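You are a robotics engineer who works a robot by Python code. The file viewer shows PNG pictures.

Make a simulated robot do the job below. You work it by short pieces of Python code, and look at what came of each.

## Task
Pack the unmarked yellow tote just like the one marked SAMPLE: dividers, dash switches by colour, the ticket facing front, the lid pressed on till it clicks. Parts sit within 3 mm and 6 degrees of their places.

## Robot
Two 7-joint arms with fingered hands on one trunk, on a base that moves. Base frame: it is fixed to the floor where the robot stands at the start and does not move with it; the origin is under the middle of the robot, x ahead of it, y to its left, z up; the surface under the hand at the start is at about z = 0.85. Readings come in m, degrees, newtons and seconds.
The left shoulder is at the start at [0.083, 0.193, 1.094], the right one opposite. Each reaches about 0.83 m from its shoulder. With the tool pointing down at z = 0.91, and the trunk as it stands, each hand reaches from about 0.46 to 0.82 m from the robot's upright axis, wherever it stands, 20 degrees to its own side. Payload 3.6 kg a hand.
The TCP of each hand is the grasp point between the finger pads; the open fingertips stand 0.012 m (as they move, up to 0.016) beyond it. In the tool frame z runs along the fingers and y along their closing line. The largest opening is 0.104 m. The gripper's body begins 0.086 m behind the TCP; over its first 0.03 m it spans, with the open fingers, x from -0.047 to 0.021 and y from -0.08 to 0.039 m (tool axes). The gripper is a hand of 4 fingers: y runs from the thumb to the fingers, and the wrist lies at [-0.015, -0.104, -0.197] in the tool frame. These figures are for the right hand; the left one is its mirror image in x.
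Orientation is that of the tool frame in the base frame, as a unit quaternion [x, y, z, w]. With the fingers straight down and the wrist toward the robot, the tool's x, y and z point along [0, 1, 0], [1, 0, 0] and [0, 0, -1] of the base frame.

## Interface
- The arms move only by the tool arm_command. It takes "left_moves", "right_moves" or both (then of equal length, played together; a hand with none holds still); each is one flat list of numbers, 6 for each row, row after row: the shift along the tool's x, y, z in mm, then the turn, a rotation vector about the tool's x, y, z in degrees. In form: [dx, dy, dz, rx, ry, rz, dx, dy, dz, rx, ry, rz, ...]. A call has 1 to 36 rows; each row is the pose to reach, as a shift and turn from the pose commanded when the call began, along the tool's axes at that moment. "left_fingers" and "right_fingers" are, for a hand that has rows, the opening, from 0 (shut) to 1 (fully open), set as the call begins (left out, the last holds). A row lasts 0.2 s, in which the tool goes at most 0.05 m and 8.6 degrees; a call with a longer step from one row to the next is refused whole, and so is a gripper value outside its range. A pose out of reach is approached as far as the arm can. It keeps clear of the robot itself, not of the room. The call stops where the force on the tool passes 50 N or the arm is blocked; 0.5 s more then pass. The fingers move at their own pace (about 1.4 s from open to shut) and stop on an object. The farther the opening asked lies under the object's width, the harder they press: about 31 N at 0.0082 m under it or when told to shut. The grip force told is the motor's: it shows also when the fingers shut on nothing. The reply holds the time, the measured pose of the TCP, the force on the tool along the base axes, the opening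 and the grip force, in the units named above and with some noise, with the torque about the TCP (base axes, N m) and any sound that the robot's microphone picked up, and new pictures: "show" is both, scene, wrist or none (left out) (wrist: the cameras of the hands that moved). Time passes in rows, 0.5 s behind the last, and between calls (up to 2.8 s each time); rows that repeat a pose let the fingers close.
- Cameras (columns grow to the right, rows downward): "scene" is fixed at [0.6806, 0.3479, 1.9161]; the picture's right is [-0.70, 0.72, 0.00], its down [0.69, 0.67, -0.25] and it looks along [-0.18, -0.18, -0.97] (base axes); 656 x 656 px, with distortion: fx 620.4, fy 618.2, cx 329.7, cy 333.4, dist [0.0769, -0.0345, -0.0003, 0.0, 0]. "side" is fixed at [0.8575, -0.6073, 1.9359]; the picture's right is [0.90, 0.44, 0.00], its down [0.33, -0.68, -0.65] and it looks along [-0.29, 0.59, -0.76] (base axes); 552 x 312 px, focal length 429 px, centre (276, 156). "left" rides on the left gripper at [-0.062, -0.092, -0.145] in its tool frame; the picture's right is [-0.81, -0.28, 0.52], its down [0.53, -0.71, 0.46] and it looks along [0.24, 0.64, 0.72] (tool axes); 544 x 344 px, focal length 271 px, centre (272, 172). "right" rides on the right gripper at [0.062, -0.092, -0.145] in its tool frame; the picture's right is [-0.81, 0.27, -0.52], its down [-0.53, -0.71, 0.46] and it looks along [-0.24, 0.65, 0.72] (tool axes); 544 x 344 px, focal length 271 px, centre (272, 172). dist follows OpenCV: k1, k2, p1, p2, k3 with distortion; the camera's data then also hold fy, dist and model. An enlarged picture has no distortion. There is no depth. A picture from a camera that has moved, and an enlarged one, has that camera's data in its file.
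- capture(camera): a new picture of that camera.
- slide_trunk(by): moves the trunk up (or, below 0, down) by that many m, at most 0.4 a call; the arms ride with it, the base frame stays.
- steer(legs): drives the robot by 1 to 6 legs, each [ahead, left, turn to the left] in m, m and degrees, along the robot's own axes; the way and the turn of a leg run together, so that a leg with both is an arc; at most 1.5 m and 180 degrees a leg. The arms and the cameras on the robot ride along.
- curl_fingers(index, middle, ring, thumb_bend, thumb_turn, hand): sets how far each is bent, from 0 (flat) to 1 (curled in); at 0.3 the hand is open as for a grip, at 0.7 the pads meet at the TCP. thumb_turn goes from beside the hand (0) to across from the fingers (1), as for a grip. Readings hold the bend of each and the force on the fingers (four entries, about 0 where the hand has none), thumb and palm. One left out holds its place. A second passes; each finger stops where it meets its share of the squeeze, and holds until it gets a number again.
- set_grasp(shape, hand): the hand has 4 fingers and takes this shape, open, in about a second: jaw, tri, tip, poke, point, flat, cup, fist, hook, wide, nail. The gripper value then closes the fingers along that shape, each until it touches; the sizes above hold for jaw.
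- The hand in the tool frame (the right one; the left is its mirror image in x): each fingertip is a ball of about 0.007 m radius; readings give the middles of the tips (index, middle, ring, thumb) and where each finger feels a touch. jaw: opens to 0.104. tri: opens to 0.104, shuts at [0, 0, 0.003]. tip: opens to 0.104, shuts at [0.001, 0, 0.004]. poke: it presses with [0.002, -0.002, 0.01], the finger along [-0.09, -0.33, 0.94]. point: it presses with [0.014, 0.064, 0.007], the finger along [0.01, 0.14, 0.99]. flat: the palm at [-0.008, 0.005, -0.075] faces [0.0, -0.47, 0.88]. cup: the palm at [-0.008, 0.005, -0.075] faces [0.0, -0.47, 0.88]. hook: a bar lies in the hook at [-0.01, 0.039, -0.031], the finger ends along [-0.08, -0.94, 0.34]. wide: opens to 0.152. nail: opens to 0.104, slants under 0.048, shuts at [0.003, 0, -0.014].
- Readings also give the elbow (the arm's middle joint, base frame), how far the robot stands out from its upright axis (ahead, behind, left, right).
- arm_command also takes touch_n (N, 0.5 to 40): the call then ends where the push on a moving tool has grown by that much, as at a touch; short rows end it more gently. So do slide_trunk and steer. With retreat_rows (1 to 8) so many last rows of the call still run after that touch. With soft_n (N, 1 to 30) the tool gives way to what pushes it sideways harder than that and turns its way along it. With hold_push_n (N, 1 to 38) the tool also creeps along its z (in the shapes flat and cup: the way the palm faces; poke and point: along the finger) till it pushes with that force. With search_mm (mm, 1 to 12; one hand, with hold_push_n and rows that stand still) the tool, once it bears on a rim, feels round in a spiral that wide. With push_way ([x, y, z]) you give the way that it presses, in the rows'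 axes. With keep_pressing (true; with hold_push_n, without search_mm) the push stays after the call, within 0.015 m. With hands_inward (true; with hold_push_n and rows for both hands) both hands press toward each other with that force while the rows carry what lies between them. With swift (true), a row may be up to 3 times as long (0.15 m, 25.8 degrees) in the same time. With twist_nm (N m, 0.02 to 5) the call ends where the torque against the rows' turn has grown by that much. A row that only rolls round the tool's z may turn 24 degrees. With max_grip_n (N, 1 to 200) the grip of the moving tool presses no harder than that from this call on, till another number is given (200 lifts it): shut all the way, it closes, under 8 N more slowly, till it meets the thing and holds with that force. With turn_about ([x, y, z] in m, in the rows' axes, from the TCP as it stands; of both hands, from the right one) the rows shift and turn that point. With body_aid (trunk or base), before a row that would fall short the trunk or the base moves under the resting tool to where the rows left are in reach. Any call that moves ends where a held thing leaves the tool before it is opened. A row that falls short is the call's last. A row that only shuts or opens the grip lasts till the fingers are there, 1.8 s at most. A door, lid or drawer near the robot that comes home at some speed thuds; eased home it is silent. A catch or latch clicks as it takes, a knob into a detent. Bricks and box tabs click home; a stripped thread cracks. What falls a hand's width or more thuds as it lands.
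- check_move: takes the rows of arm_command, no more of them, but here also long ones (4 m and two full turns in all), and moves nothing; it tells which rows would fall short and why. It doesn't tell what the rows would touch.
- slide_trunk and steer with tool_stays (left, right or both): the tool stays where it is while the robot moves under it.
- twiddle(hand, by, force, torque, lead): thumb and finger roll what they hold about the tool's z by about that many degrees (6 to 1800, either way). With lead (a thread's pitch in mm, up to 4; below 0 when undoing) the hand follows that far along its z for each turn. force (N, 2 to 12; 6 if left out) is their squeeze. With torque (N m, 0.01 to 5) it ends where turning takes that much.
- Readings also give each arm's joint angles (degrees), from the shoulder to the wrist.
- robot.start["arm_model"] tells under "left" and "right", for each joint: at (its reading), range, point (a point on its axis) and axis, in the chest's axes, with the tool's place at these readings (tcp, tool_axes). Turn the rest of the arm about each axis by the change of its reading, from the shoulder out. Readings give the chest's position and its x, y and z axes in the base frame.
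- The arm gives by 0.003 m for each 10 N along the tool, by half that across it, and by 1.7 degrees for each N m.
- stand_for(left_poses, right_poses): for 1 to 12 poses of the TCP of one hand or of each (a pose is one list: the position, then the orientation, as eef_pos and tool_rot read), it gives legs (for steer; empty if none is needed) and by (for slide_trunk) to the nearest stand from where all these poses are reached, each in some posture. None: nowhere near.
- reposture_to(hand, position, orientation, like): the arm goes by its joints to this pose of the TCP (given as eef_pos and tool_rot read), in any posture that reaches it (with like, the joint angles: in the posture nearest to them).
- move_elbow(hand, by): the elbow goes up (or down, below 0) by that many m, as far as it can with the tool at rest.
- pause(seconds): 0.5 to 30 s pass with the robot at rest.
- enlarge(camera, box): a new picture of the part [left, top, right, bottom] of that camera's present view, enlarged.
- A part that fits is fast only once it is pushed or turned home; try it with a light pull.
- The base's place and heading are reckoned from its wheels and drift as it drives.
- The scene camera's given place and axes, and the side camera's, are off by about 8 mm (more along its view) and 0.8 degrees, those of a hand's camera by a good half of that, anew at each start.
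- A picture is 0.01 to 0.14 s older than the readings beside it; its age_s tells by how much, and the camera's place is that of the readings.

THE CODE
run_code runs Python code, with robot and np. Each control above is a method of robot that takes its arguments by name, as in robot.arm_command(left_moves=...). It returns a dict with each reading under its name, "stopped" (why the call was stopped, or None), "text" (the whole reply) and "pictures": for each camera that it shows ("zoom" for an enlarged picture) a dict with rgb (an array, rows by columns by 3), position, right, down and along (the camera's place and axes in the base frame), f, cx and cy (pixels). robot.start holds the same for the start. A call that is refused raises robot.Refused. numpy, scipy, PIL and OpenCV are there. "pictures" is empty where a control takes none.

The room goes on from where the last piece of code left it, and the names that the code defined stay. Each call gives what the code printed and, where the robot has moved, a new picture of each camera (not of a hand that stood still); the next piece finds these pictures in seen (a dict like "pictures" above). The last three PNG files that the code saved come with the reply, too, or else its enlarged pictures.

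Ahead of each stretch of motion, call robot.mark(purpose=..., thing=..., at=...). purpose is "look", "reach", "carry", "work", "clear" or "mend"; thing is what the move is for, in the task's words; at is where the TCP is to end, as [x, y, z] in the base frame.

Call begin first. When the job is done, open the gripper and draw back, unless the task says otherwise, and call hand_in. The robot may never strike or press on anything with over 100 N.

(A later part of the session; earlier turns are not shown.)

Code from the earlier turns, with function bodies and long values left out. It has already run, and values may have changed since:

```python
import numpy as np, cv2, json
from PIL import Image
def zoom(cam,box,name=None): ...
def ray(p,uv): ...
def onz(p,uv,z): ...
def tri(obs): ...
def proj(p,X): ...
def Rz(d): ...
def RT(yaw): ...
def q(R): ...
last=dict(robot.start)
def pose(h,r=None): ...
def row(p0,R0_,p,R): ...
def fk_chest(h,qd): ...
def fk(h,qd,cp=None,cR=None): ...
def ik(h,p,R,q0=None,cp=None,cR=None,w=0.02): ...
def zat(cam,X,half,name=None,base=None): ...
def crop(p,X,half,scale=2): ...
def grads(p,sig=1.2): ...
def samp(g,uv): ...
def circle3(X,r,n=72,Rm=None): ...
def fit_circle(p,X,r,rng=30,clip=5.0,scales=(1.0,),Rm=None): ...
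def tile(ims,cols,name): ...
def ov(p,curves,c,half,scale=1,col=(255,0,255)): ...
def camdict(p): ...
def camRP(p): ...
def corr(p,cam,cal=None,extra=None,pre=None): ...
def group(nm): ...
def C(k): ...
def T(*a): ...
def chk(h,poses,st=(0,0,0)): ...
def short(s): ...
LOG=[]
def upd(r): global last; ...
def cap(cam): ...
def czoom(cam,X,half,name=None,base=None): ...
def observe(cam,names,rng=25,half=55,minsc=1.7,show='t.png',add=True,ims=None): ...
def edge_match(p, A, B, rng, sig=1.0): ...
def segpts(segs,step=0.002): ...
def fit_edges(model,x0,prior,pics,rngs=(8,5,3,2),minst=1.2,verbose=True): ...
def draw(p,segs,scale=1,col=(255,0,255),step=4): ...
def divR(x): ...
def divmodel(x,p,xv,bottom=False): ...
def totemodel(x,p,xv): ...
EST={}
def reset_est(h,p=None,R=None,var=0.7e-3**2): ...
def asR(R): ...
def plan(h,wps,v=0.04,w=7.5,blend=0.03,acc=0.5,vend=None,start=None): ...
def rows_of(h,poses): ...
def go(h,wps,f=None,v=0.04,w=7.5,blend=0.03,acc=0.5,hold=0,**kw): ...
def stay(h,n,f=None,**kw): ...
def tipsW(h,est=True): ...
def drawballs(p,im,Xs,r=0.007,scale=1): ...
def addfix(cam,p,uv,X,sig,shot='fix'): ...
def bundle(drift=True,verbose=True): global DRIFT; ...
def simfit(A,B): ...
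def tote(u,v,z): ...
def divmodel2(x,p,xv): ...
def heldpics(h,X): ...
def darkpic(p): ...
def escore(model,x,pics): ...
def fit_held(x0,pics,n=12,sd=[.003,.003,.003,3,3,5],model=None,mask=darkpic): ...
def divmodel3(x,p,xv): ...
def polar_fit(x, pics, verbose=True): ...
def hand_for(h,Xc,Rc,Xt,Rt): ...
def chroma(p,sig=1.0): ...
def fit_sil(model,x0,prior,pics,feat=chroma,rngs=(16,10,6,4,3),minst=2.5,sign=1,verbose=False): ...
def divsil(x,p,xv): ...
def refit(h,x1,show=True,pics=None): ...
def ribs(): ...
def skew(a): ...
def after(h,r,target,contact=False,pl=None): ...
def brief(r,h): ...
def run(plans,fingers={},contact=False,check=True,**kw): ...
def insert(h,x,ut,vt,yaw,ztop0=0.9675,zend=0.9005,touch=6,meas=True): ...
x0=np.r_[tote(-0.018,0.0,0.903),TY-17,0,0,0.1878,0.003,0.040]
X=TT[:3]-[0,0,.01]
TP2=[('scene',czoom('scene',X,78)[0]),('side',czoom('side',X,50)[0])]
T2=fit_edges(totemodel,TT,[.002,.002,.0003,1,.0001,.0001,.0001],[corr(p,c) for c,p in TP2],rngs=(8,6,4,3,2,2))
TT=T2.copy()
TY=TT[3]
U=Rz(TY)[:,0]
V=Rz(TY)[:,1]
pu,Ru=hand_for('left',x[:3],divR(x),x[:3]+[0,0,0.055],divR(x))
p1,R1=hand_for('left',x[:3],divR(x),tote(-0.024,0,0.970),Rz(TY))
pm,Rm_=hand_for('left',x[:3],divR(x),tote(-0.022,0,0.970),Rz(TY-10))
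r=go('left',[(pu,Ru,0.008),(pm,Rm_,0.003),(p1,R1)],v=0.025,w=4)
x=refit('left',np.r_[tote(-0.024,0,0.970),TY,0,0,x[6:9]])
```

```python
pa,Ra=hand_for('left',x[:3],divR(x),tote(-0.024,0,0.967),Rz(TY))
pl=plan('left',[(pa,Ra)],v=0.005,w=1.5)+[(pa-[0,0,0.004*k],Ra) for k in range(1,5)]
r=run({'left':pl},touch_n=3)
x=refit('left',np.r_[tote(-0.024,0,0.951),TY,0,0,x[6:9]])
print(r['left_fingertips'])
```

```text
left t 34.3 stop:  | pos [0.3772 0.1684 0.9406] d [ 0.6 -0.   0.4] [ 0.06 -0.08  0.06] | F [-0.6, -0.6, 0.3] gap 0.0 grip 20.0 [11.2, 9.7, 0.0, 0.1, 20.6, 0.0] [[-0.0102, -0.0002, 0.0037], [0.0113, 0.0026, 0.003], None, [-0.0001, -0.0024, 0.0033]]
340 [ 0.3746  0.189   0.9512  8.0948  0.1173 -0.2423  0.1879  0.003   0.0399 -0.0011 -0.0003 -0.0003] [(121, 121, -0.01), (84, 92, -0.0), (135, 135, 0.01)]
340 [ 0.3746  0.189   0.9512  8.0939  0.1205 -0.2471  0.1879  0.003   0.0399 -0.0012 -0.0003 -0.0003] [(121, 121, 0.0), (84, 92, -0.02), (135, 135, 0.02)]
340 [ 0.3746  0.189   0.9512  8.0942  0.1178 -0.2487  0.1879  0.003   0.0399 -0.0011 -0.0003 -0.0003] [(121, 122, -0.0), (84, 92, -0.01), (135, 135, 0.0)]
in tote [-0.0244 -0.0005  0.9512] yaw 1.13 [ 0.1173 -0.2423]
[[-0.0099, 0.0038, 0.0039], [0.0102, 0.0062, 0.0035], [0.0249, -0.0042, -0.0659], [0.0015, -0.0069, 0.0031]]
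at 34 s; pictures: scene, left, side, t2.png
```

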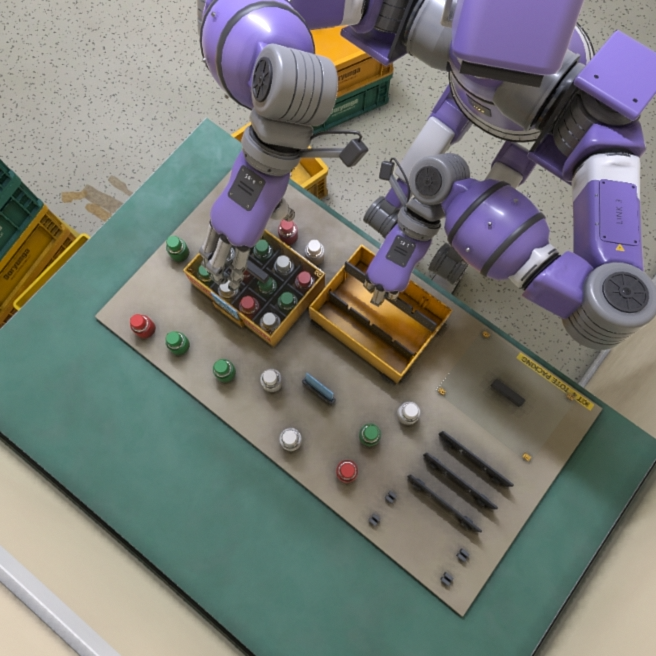

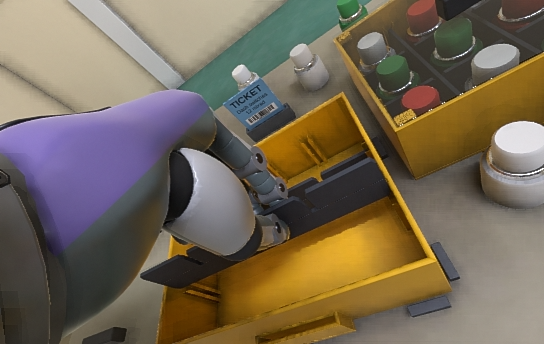

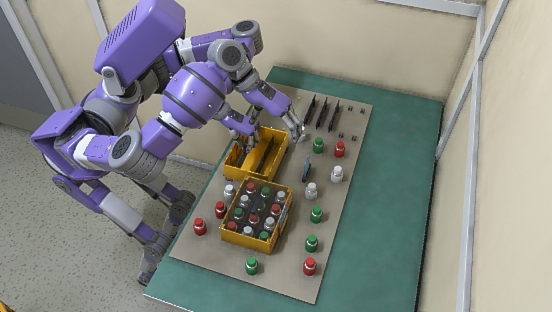

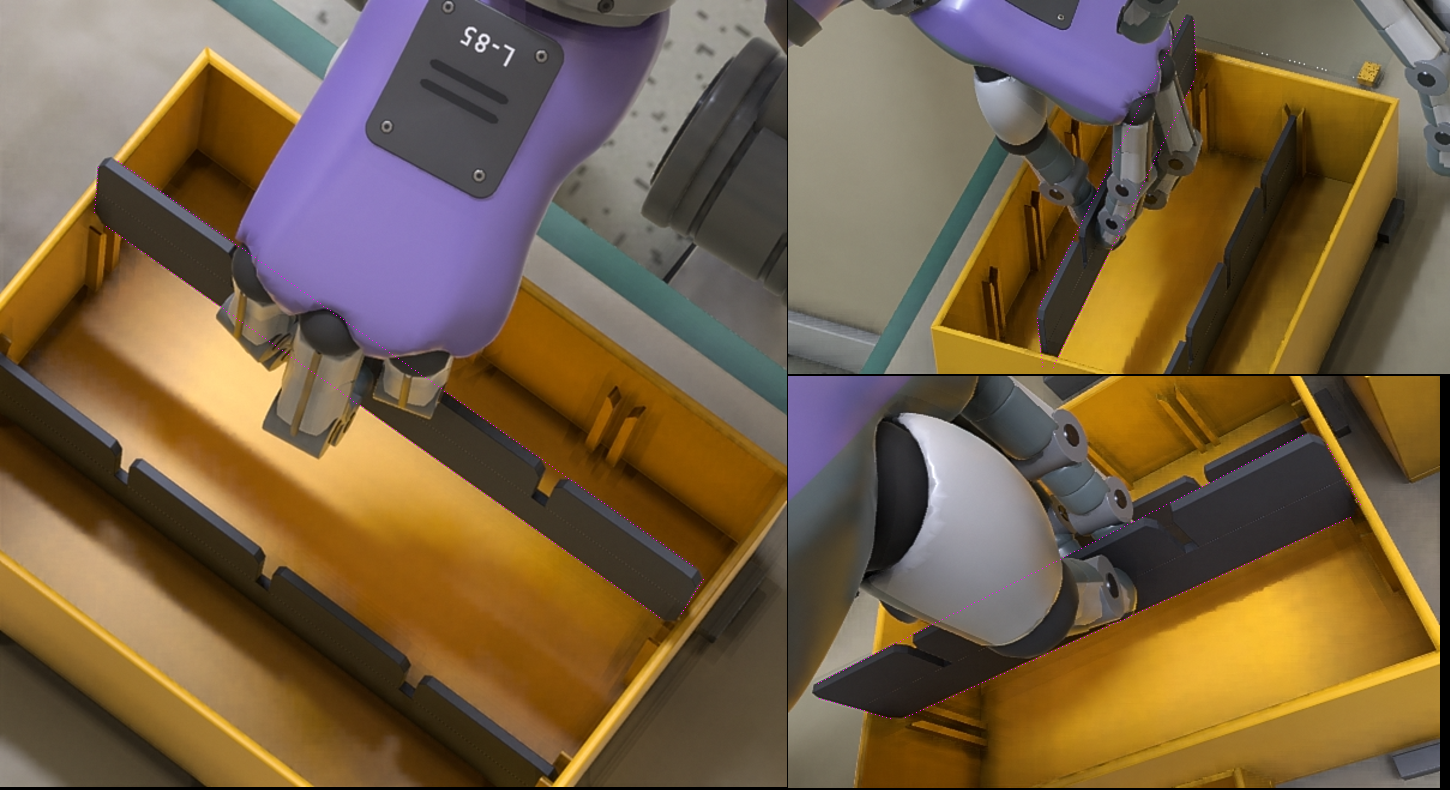

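```python
print('elbow',last['left_elbow'],np.array(last['left_elbow'])@V,last['stands out'])
pa,Ra=hand_for('left',x[:3],divR(x),tote(-0.024,0,0.950),Rz(TY))
pl=[(pa,Ra),(pa-[0,0,0.002],Ra)]+[(pa-[0,0,0.002+0.0048*k],Ra) for k in range(1,11)]
r=run({'left':pl},touch_n=5,contact=True)
x=refit('left',np.r_[tote(-0.024,0,0.903),TY,0,0,x[6:9]])
print(r['left_fingertips'],'elbow',np.array(last['left_elbow'])@V)
```

```text
elbow [0.2426, 0.4356, 1.137] 0.40298112357526605 [0.656, 0.279, 0.418, 0.347]
left t 35.8 stop: stopped in row 5 (left hand): the force on the tool changed by as much | pos [0.3752 0.168  0.93  ] d [-1.3 -0.9  0. ] [-0.27 -0.02  0.1 ] | F [1.2, -1.0, 2.0] gap 0.0 grip 20.1 [12.2, 8.3, 0.1, 0.0, 19.8, 0.1] [[-0.0077, 0.0, 0.0044], [0.0123, 0.0014, 0.0024], None, [-0.0002, -0.0028, 0.0026]]
204 [ 0.3695  0.1873  0.9336  9.3341 -0.3331 -3.3792  0.188   0.003   0.0399 -0.0004 -0.0006  0.0011] [(100, 102, 0.0), (52, 55, 0.01), (52, 83, -0.4)]
203 [ 0.3695  0.1872  0.9336  9.3322 -0.3335 -3.3877  0.188   0.003   0.0399 -0.0004 -0.0005  0.0011] [(100, 101, 0.02), (50, 54, 0.01), (53, 85, -0.35)]
200 [ 0.3695  0.1873  0.9336  9.3248 -0.3275 -3.4033  0.188   0.003   0.0399 -0.0004 -0.0006  0.0011] [(99, 102, 0.02), (51, 55, 0.01), (50, 84, -0.43)]
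in tote [-0.0297 -0.0016  0.9336] yaw 2.37 [-0.3331 -3.3792]
[[-0.0086, 0.0044, 0.0038], [0.0105, 0.0052, 0.0032], [0.0249, -0.0042, -0.0659], [0.0004, -0.0082, 0.002]] elbow 0.4085883166025134
at 36 s; pictures: scene, left, side, t2.png
```

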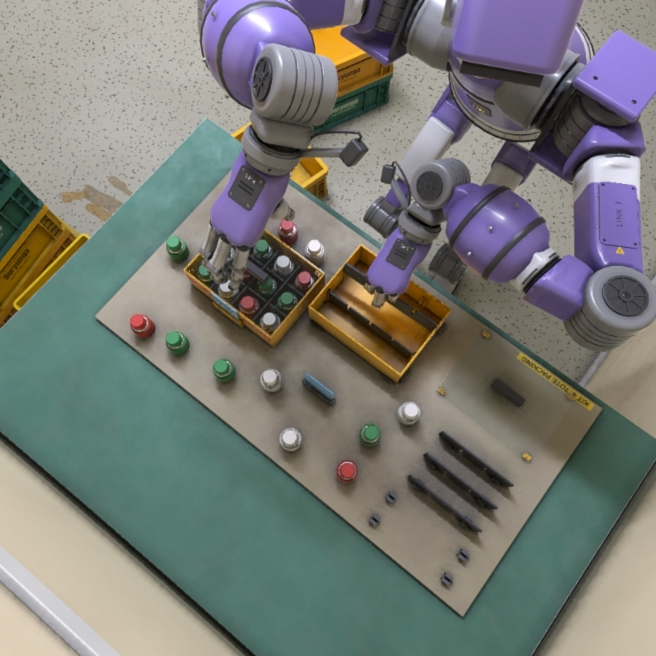

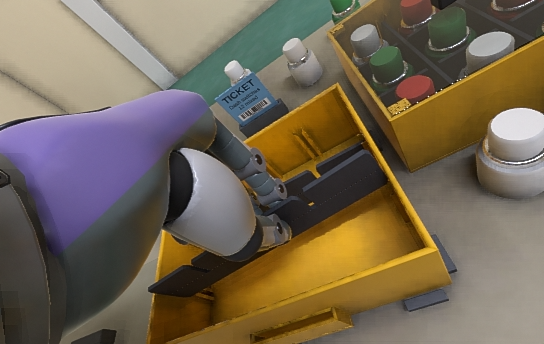

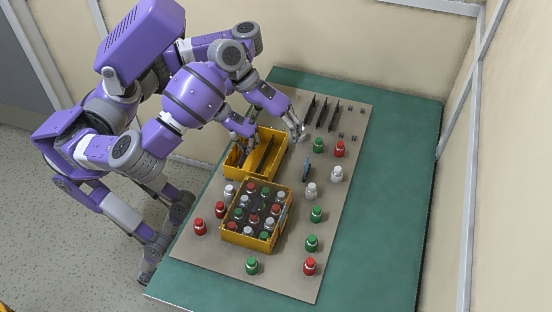

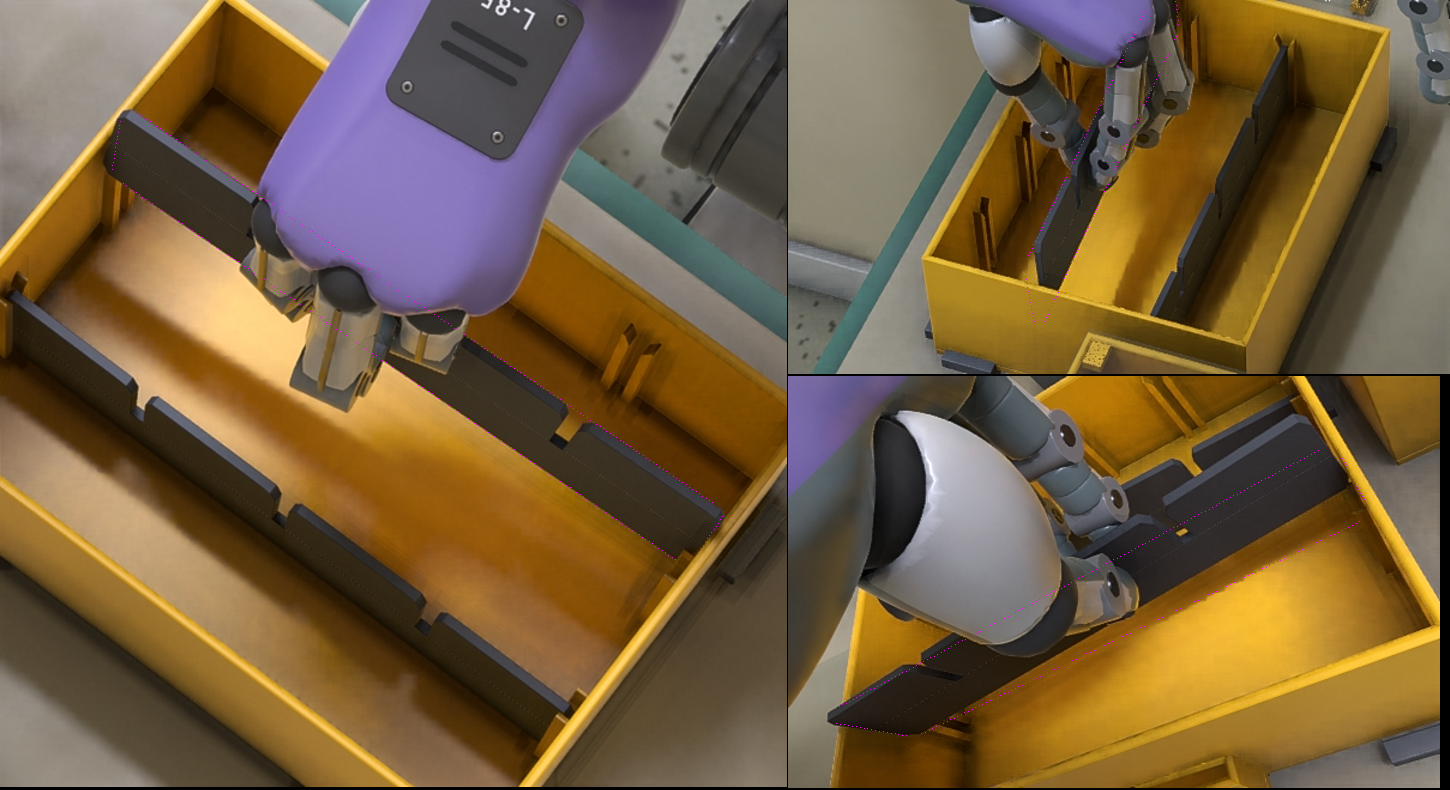

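```python
def fit_tote(show=False):
    global TT,TY,U,V
    X=TT[:3]-[0,0,.01]
    TP=[('scene',czoom('scene',X,78)[0]),('side',czoom('side',X,50)[0])]
    pics=[corr(p,c) for c,p in TP]; best=None
    for d in [(0,0),(.001,.001),(-.001,.001),(.001,-.001),(-.001,-.001)]:
        xi=TT.copy(); xi[:2]+=d
        T2=fit_edges(totemodel,xi,[.002,.002,.0002,1,.00005,.00005,.00005],pics,rngs=(5,4,3,2),verbose=False); s=escore(totemodel,T2,pics)
        if best is None or s>best[0]: best=(s,T2)
    T2=best[1]; print('tote moved (u,v) mm',(Rz(-TY)@(T2[:3]-TT[:3])*1000).round(1),'yaw',round(T2[3]-TY,2),'score',best[0],T2[:4])
    TT=np.r_[T2[:2],TT[2],T2[3],TT[4:]]; TY=TT[3]; U=Rz(TY)[:,0];V=Rz(TY)[:,1]
    if show: tile([draw(p,totemodel(TT,p,TT),1.4,col=(0,0,255)) for p in pics],2,'t3.png')
fit_tote(True)
x=refit('left',np.r_[tote(-0.026,0,0.942),TY+3,0,0,x[6:9]])
a=czoom('scene',tote(-0.024,0.09,0.91),18)[0];b=czoom('scene',tote(-0.024,-0.09,0.91),18)[0];c=czoom('left',tote(-0.024,0.09,0.91),40)[0];d=czoom('left',tote(-0.024,-0.09,0.91),40)[0]
tile([Image.fromarray(i['rgb']) for i in (a,b,c,d)],2,'a.png')
```

```text
tote moved (u,v) mm [-0.2 -1.6 -0. ] yaw 0.08 score 366 [0.3987 0.1909 0.925  7.0395]
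319 [ 0.3715  0.1893  0.9405 10.9094 -4.3627 -3.1849  0.1881  0.003   0.0399 -0.0006  0.0001  0.0003] [(117, 125, -0.0), (72, 77, 0.0), (130, 136, -0.01)]
319 [ 0.3715  0.1893  0.9405 10.9067 -4.3658 -3.1879  0.1881  0.003   0.0399 -0.0007  0.0001  0.0002] [(117, 124, 0.0), (72, 78, -0.0), (130, 136, -0.01)]
319 [ 0.3715  0.1893  0.9405 10.9092 -4.3639 -3.1823  0.1881  0.003   0.0399 -0.0007  0.0001  0.0002] [(117, 125, -0.0), (72, 77, -0.0), (130, 136, -0.01)]
in tote [-0.0272  0.0018  0.9405] yaw 3.87 [-4.3627 -3.1849]
at 36 s; pictures: t3.png, t2.png, a.png
```

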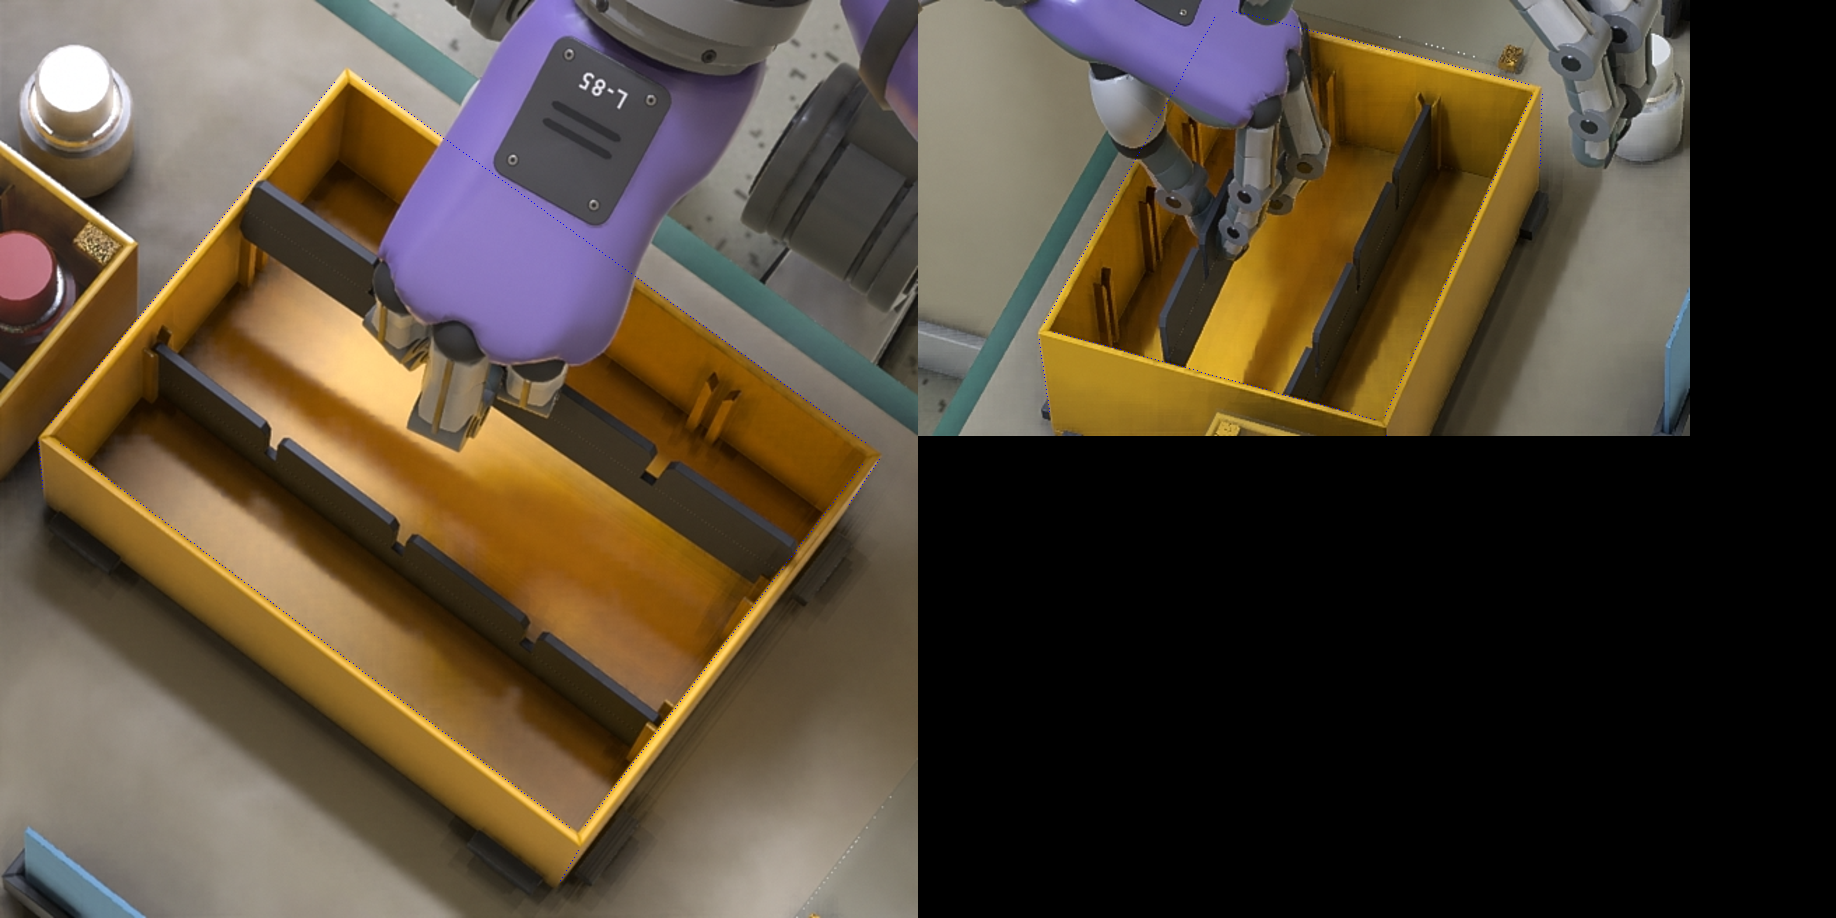

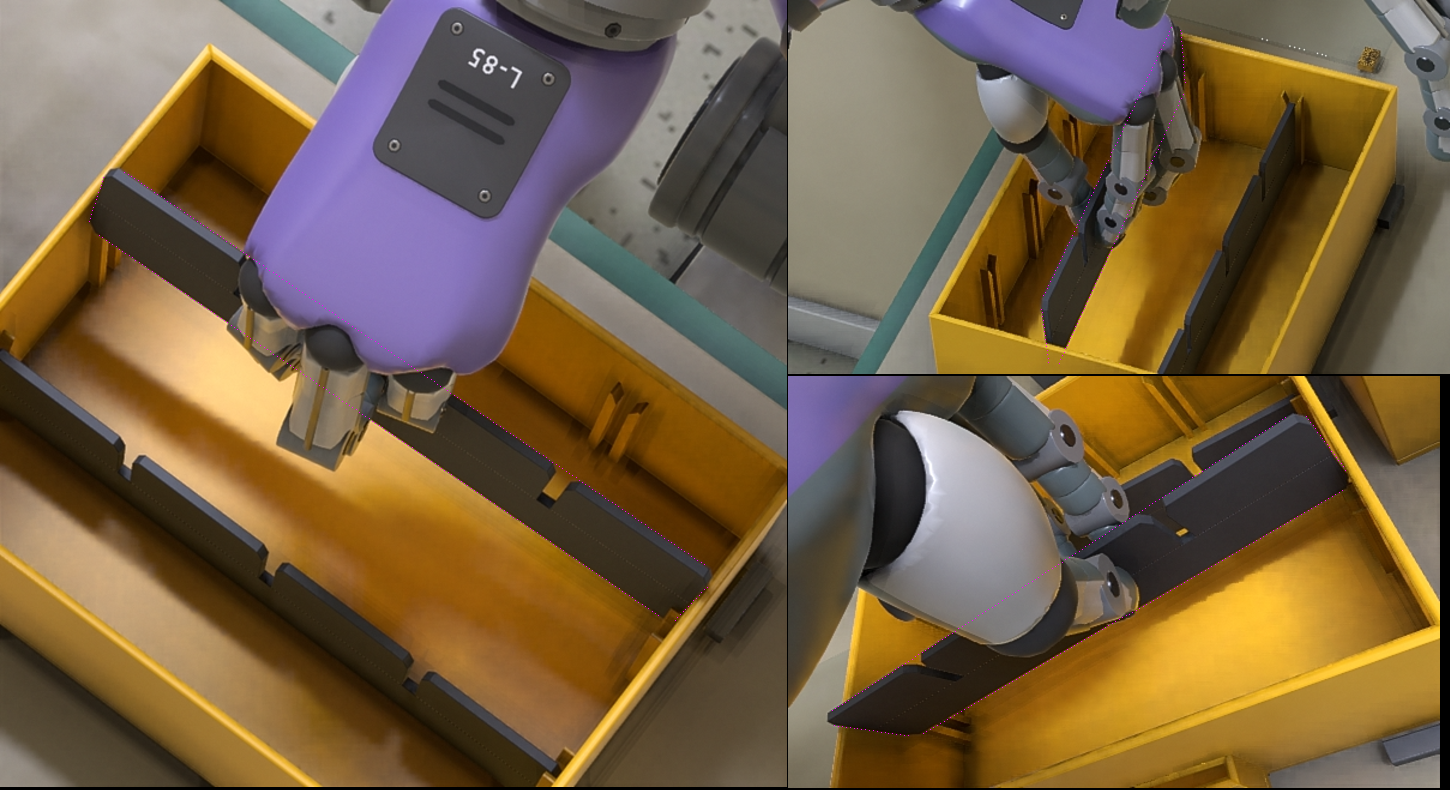

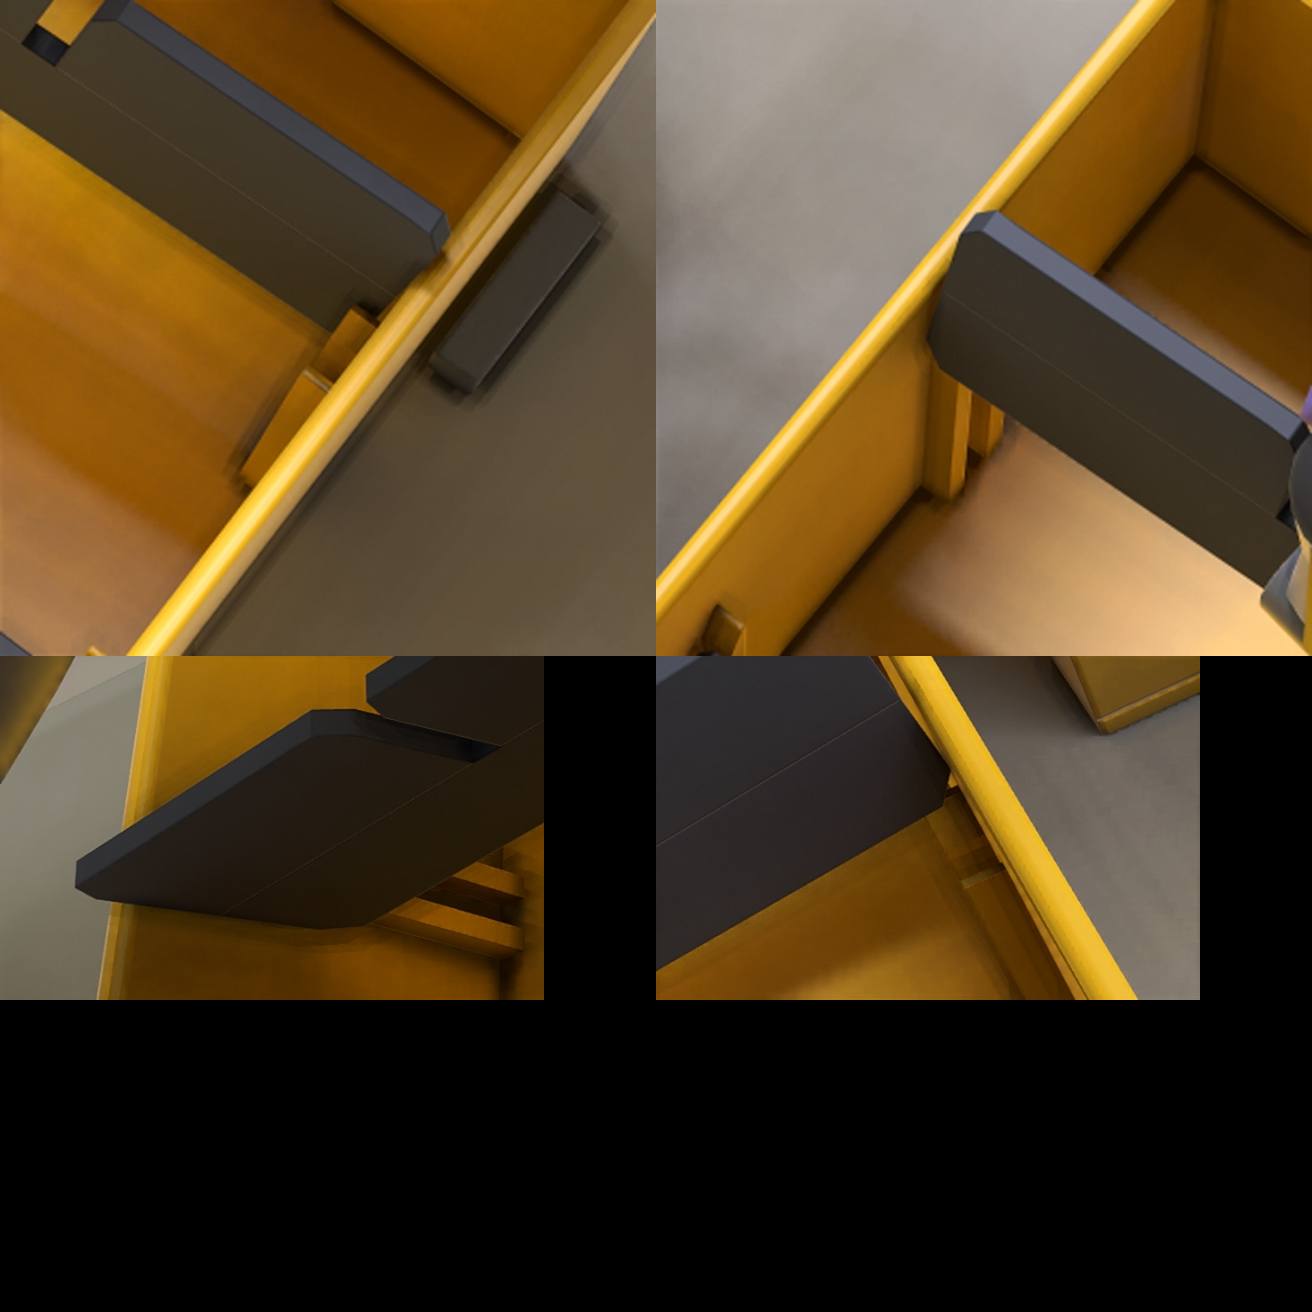

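```python
for l in LOG[4:]: print(l['time_s'],l['left_joint angles'],l['left_elbow'],l['chest position'],l['trunk travel left (down, up)'],l['left_eef_pos'])
print(last['text'])
```

```text
7.9 [107.7, 28.9, -39.2, 37.1, 48.2, -65.7, -2.8] [0.2635, 0.4101, 1.0443] [0.0086, 0.0501, 1.1069] [-0.325, 0.211] [0.6459, 0.4775, 0.8911]
11.0 [115.7, 36.9, -67.7, 124.4, 57.3, -103.0, 77.0] [0.243, 0.4388, 1.071] [0.0095, 0.0488, 1.1058] [-0.325, 0.211] [0.4254, 0.172, 0.9678]
12.0 [113.0, 40.6, -68.0, 128.9, 52.6, -97.2, 73.4] [0.233, 0.4536, 1.062] [0.0095, 0.0488, 1.1057] [-0.325, 0.211] [0.4247, 0.1732, 0.9574]
15.3 [106.5, 42.0, -74.5, 130.0, 42.2, -92.0, 75.8] [0.2234, 0.4588, 1.0309] [0.0092, 0.0485, 1.1048] [-0.325, 0.211] [0.4247, 0.1731, 0.8936]
16.5 [106.3, 41.8, -74.3, 129.9, 42.2, -92.1, 75.7] [0.2201, 0.4562, 1.0285] [0.009, 0.0486, 1.1048] [-0.325, 0.212] [0.4248, 0.1727, 0.8935]
17.9 [106.3, 41.9, -74.4, 130.0, 42.0, -92.1, 75.8] [0.2201, 0.4562, 1.0285] [0.009, 0.0486, 1.1048] [-0.325, 0.212] [0.4245, 0.1727, 0.8933]
21.1 [108.7, 46.1, -63.4, 61.8, 65.4, -63.0, 13.5] [0.2065, 0.4766, 1.0461] [0.0085, 0.0478, 1.1024] [-0.325, 0.212] [0.601, 0.4731, 0.8874]
22.2 [108.7, 46.1, -63.4, 61.9, 65.3, -63.0, 13.6] [0.2065, 0.4766, 1.0461] [0.0085, 0.0478, 1.1024] [-0.325, 0.212] [0.601, 0.4729, 0.8875]
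25.3 [118.6, 40.4, -69.4, 134.4, 62.4, -102.6, 81.6] [0.2323, 0.4523, 1.0875] [0.0086, 0.049, 1.1074] [-0.325, 0.212] [0.3786, 0.1675, 0.9703]
26.5 [114.6, 44.8, -70.9, 141.1, 52.4, -97.0, 81.0] [0.2175, 0.4729, 1.0712] [0.0088, 0.049, 1.1073] [-0.325, 0.212] [0.3767, 0.1687, 0.9557]
30.2 [107.5, 45.8, -79.1, 142.3, 38.9, -93.7, 83.9] [0.209, 0.4714, 1.0385] [0.0093, 0.0479, 1.1047] [-0.325, 0.211] [0.3738, 0.1675, 0.8924]
32.2 [123.5, 37.8, -79.6, 138.6, 55.1, -107.1, 99.8] [0.2459, 0.4438, 1.1009] [0.009, 0.0475, 1.1054] [-0.325, 0.211] [0.3777, 0.1683, 0.9563]
34.3 [132.8, 37.1, -92.2, 138.0, 57.4, -100.8, 105.3] [0.2426, 0.4356, 1.137] [0.0085, 0.0486, 1.1051] [-0.325, 0.211] [0.3772, 0.1684, 0.9406]
35.8 [131.2, 37.9, -92.7, 138.4, 55.6, -99.5, 104.6] [0.2422, 0.4412, 1.1294] [0.0083, 0.0486, 1.1051] [-0.325, 0.211] [0.3752, 0.168, 0.93]
time_s: 35.8
left_eef_pos: [0.3752, 0.168, 0.93]
left_tool_rot: [0.617, 0.786, 0.041, 0.024]
left_force: [1.2, -1.0, 2.0]
left_ft_torque: [-0.07, -0.04, -0.01]
left_finger_gap: 0.0
left_finger_force: 20.1
left_shape: tri
left_bend: [0.7, 0.71, 1.0, 0.7, 1.0]
left_finger forces: [12.2, 8.3, 0.1, 0.0, 19.8, 0.1]
left_fingertips: [[-0.0086, 0.0044, 0.0038], [0.0105, 0.0052, 0.0032], [0.0249, -0.0042, -0.0659], [0.0004, -0.0082, 0.002]]
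left_touch: [[-0.0077, 0.0, 0.0044], [0.0123, 0.0014, 0.0024], -, [-0.0002, -0.0028, 0.0026]]
left_joint angles: [131.2, 37.9, -92.7, 138.4, 55.6, -99.5, 104.6]
left_elbow: [0.2422, 0.4412, 1.1294]
right_eef_pos: [0.5245, 0.0677, 1.1876]
right_tool_rot: [0.664, 0.748, 0.0, 0.0]
right_force: [0.0, -0.7, 0.3]
right_ft_torque: [0.0, -0.01, -0.01]
right_finger_gap: 0.1036
right_finger_force: 0.1
right_shape: jaw
right_bend: [0.3, 0.3, 0.3, 0.3, 0.97]
right_finger forces: [0.0, 0.1, 0.0, 0.0, 0.0, 0.1]
right_fingertips: [[0.0066, 0.0578, 0.0035], [-0.0113, 0.0591, 0.0041], [-0.0282, 0.0587, -0.0003], [-0.0002, -0.0585, 0.0021]]
right_joint angles: [149.8, 19.9, -74.1, 76.6, -102.4, 99.7, -125.7]
right_elbow: [0.3232, -0.1873, 1.2382]
left joints allow a turn about the tool's z of: [260.0, -70.0]
trunk travel left (down, up): [-0.325, 0.211]
robot x, y, heading: [-0.0571, 0.0405, 6.9]
stands out: [0.656, 0.279, 0.423, 0.347]
chest position: [0.0083, 0.0486, 1.1051]
chest axes: [[0.8328, 0.0996, -0.5445], [-0.1188, 0.9929, 0.0], [0.5406, 0.0647, 0.8388]]
stopped in row 5 (left hand): the force on the tool changed by as much as was asked; the commanded pose now lies on the row's line, as far along as the tool got
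at 36 s; pictures: none, as the robot has not moved
```

```python
def DR(yaw,roll=0,tilt=0): return divR([0,0,0,TY+yaw,roll,tilt])
def ends(x):
    Rm=divR(x); out=[]
    for e in(-1,1):
        X=x[:3]+Rm@np.array([0,e*(x[6]/2-0.003),-x[8]]); out.append((Rz(-TY)@(X-np.r_[TT[:2],0])*1000).round(1))
    print('bottom ends (u,v,z)',out)
pa,Ra=hand_for('left',x[:3],divR(x),tote(-0.0272,0.0004,0.951),DR(3.87,-0.5,-3.18))
pb,Rb=hand_for('left',x[:3],divR(x),tote(-0.024,0.0,0.951),DR(0,-0.5,0))
r=go('left',[(pa,Ra,0.002),(pb,Rb)],v=0.008,w=2)
x=refit('left',np.r_[tote(-0.024,0,0.951),TY,0,0,x[6:9]]); ends(x)
print(r['left_fingertips'],r['left_joint angles'])
```

```text
left t 37.5 stop:  | pos [0.3773 0.1668 0.9411] d [-0.3 -0.7  0.6] [-0.04 -0.29 -0.14] | F [0.1, -0.3, -0.1] gap 0.0 grip 19.7 [11.9, 8.5, 0.0, 0.0, 20.7, 0.0] [[-0.0085, -0.0001, 0.0039], [0.0105, 0.0008, 0.0027], None, [0.0004, -0.0031, 0.0027]]
326 [ 0.3745  0.1868  0.9526  7.4465  2.3813 -0.742   0.1881  0.003   0.0399 -0.0003  0.0002 -0.0003] [(115, 116, 0.01), (85, 89, 0.0), (126, 136, 0.05)]
326 [ 0.3745  0.1868  0.9526  7.4471  2.3788 -0.7447  0.1881  0.003   0.0399 -0.0003  0.0002 -0.0003] [(115, 116, 0.01), (85, 90, 0.01), (126, 136, 0.04)]
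326 [ 0.3745  0.1868  0.9526  7.4477  2.3745 -0.7439  0.1881  0.003   0.0399 -0.0003  0.0002 -0.0003] [(115, 116, 0.01), (85, 90, 0.0), (126, 136, 0.04)]
in tote [-0.0245 -0.001   0.9526] yaw 0.41 [ 2.3813 -0.742 ]
bottom ends (u,v,z) [array([-23.3, -90.3, 908.9]), array([-24.7,  91.6, 916.5])]
[[-0.0086, 0.0044, 0.0038], [0.0105, 0.0052, 0.0032], [0.0249, -0.0042, -0.0659], [0.0004, -0.0082, 0.002]] [133.0, 36.7, -91.2, 135.6, 60.4, -99.2, 97.2]
at 38 s; pictures: scene, left, side, t2.png
```

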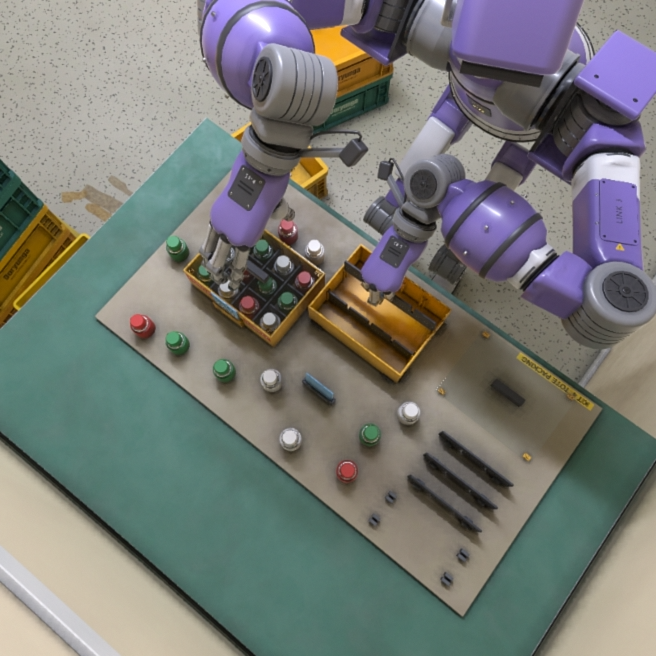

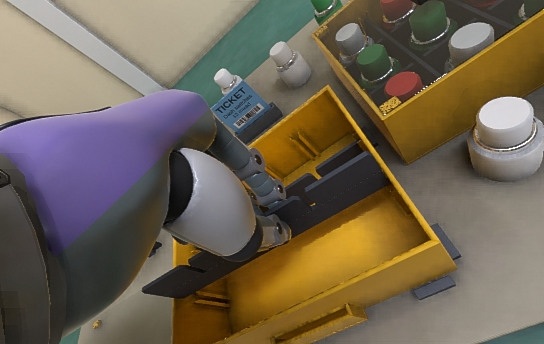

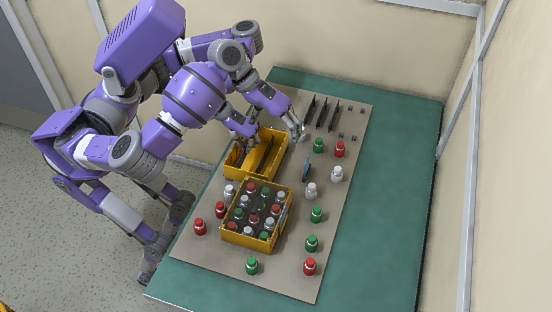

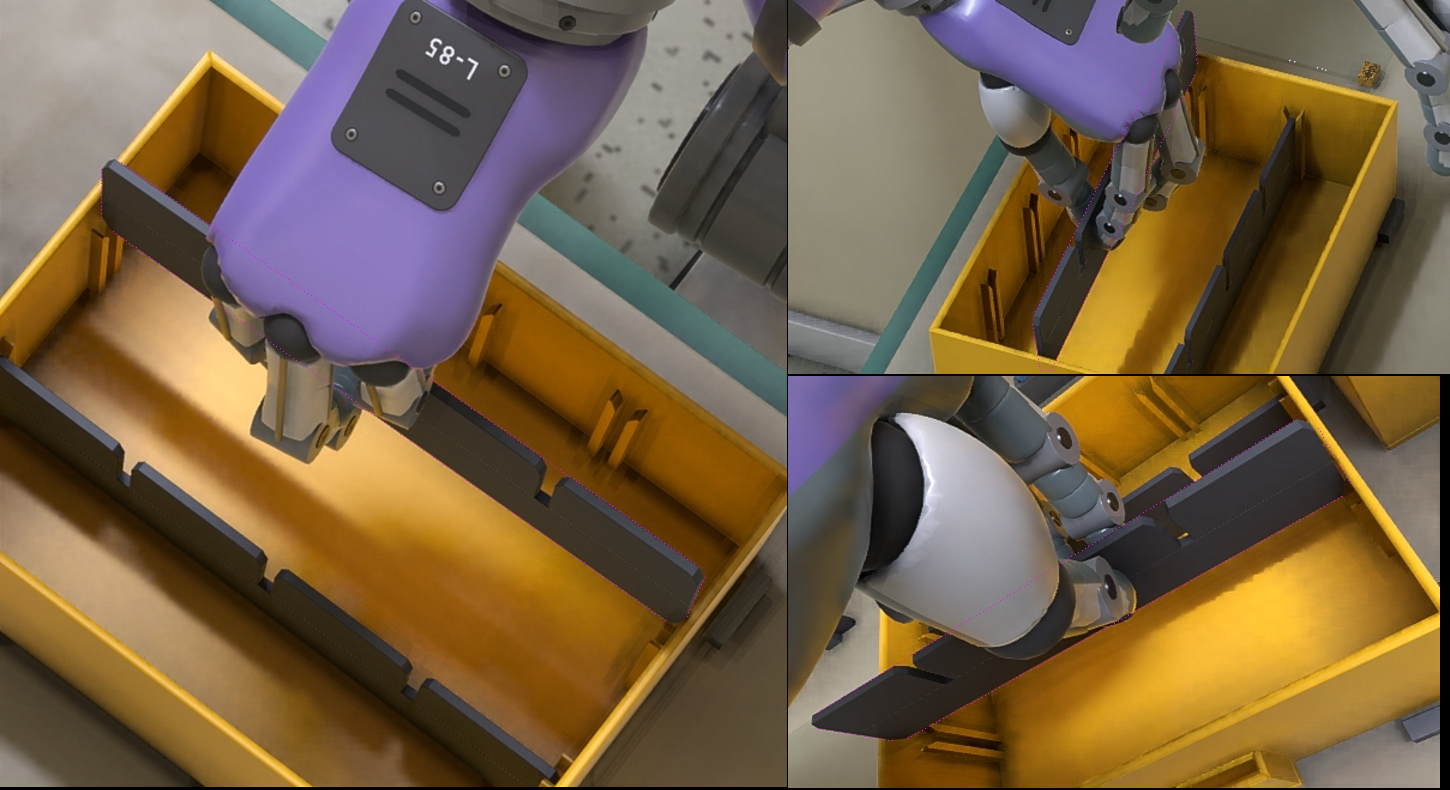

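```python
e=EST['left']; p0=e['p'].copy()
r=run({'left':[(p0+0.0003*V-[0,0,0.002*k],e['R']) for k in (0.7,1.6,2.6,3.5)]},touch_n=3)
xi=x[:9].copy(); xi[2]-=0.007
x=refit('left',xi); ends(x)
print(r['left_fingertips'],r['left_joint angles'])
```

```text
left t 38.6 stop:  | pos [0.3786 0.168  0.9332] d [ 0.7  0.2 -0.2] [-0.    0.1  -0.04] | F [0.9, -1.0, -0.2] gap 0.0 grip 19.7 [11.9, 8.8, 0.0, 0.1, 20.6, 0.0] [[-0.0101, 0.0, 0.0041], [0.0114, 0.0012, 0.0035], None, [0.0003, -0.0026, 0.0033]]
318 [ 0.3751  0.1872  0.946   7.0557  2.67   -0.2446  0.1882  0.003   0.0399 -0.0005 -0.0011  0.0004] [(117, 120, 0.0), (80, 87, 0.01), (121, 134, -0.03)]
317 [ 0.3751  0.1872  0.946   7.0556  2.6684 -0.2491  0.1882  0.003   0.0399 -0.0006 -0.0011  0.0004] [(117, 120, 0.0), (80, 87, 0.01), (120, 133, -0.02)]
317 [ 0.3751  0.1872  0.946   7.058   2.6677 -0.2471  0.1882  0.003   0.0399 -0.0005 -0.0011  0.0004] [(116, 120, 0.0), (80, 87, 0.01), (121, 134, -0.02)]
in tote [-0.0239 -0.0007  0.946 ] yaw 0.02 [ 2.67   -0.2446]
bottom ends (u,v,z) [array([-23.7, -89.8, 901.9]), array([-23.8,  92.1, 910.4])]
[[-0.0086, 0.0044, 0.0038], [0.0105, 0.0052, 0.0032], [0.0249, -0.0042, -0.0659], [0.0004, -0.0082, 0.002]] [132.1, 36.9, -91.7, 135.5, 59.5, -98.9, 97.3]
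at 39 s; pictures: scene, left, side, t2.png
```

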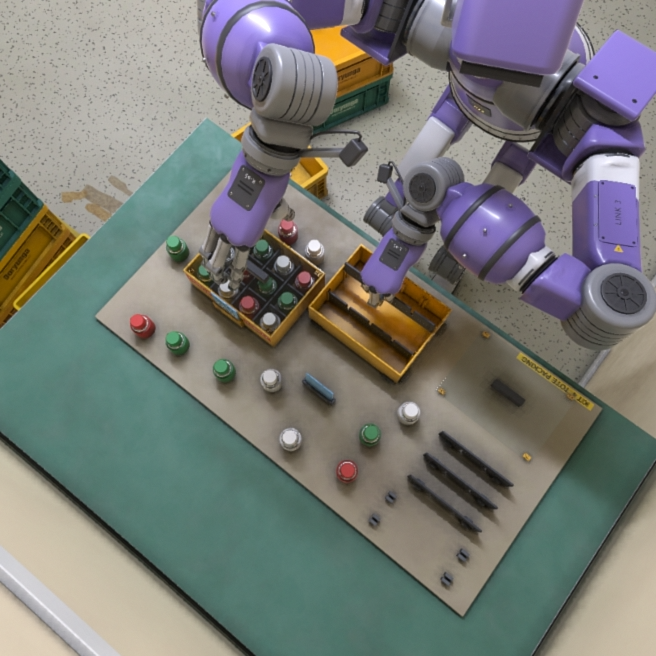

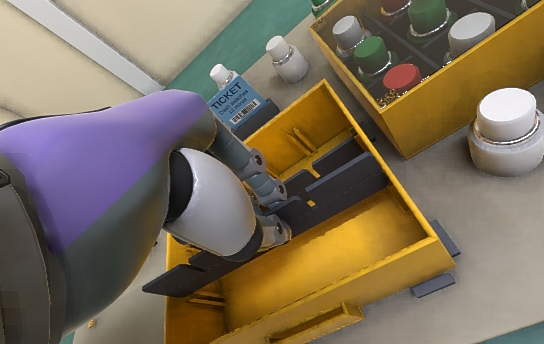

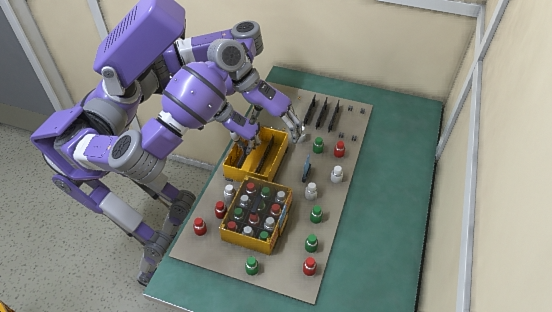

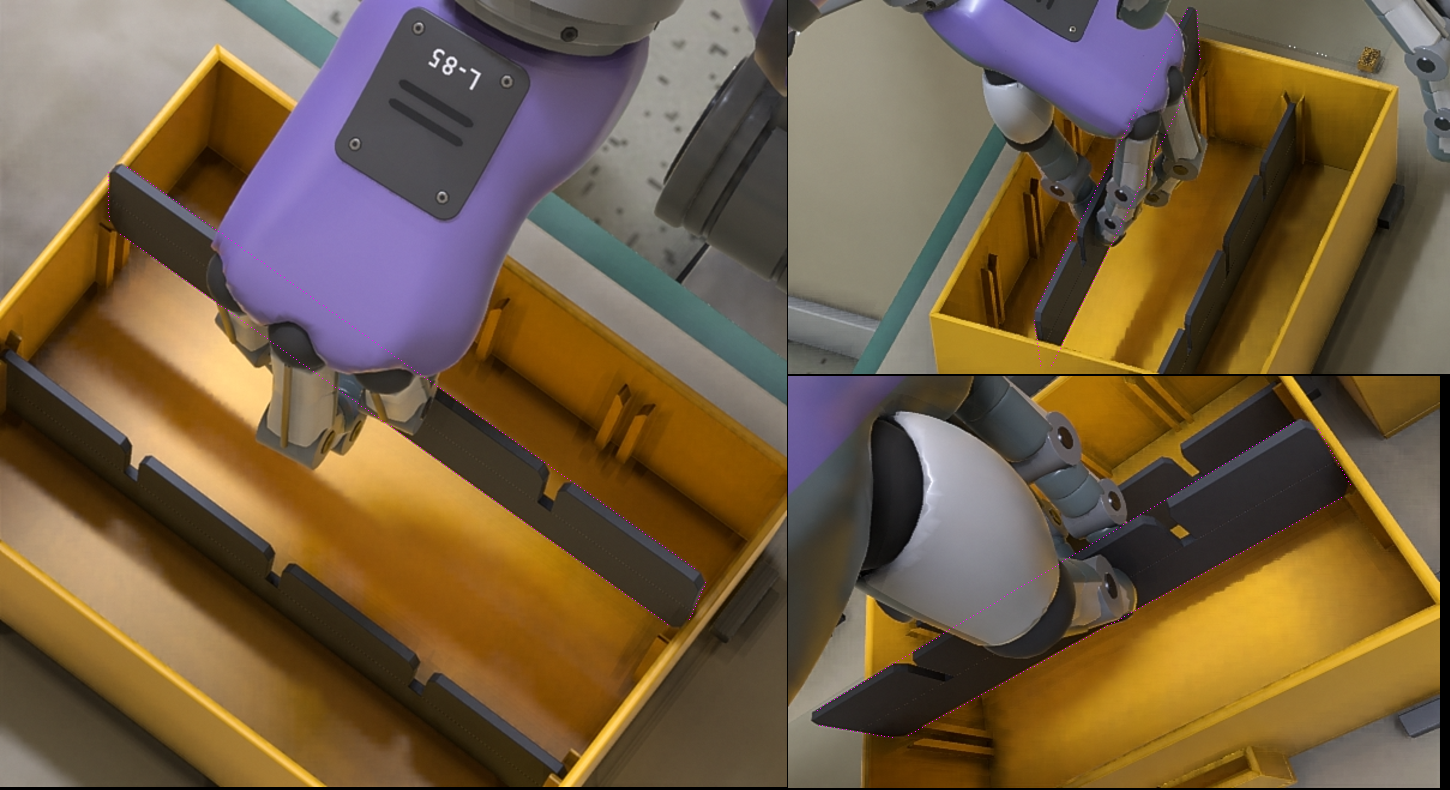

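```python
pl=[hand_for('left',x[:3],divR(x),tote(-0.024,-0.0007*(1-k/5),0.946-0.0022*k),DR(0,2.67*(1-k/5),0)) for k in range(1,6)]
pa,Ra=pl[-1]
pl+=[(pa-[0,0,d],Ra) for d in np.arange(0.004,0.0365,0.0046)]
r=run({'left':pl},touch_n=5,contact=True)
xi=np.r_[tote(-0.024,0,0.935-(pa[2]-r['left_eef_pos'][2])),TY,0,0,x[6:9]]; print(xi)
x=refit('left',xi); ends(x)
```

```text
left t 41.9 stop: stopped in row 13 (left hand): the force on the tool changed by as muc | pos [0.3778 0.1675 0.8903] d [ 0.1 -0.5  0. ] [-0.07 -0.05  0.09] | F [-0.4, -2.0, 1.4] gap 0.0 grip 19.6 [11.8, 7.1, 0.0, 0.1, 19.9, 0.1] [[-0.006, -0.0001, 0.0042], [0.0096, 0.0016, 0.0036], None, [0.0011, -0.0012, 0.0029]]
[0.3749 0.1879 0.902  7.0395 0.     0.     0.1882 0.003  0.0399]
282 [ 0.3751  0.1872  0.9019  6.8371 -0.1139  1.1303  0.1883  0.003   0.0399 -0.0004 -0.0014  0.0006] [(100, 105, 0.0), (58, 67, 0.24), (124, 132, -0.04)]
281 [ 0.3751  0.1872  0.902   6.8381 -0.1071  1.1294  0.1883  0.003   0.0399 -0.0005 -0.0014  0.0006] [(99, 105, -0.0), (58, 67, 0.24), (124, 132, -0.04)]
280 [ 0.375   0.1872  0.9019  6.8381 -0.1088  1.1302  0.1883  0.003   0.0399 -0.0004 -0.0014  0.0006] [(99, 105, 0.01), (58, 67, 0.23), (123, 132, -0.03)]
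in tote [-0.0239 -0.0007  0.9019] yaw -0.2 [-0.1139  1.1303]
bottom ends (u,v,z) [array([-25.1, -91.9, 862.2]), array([-24.4,  90.4, 861.9])]
at 42 s; pictures: scene, left, side, t2.png
```

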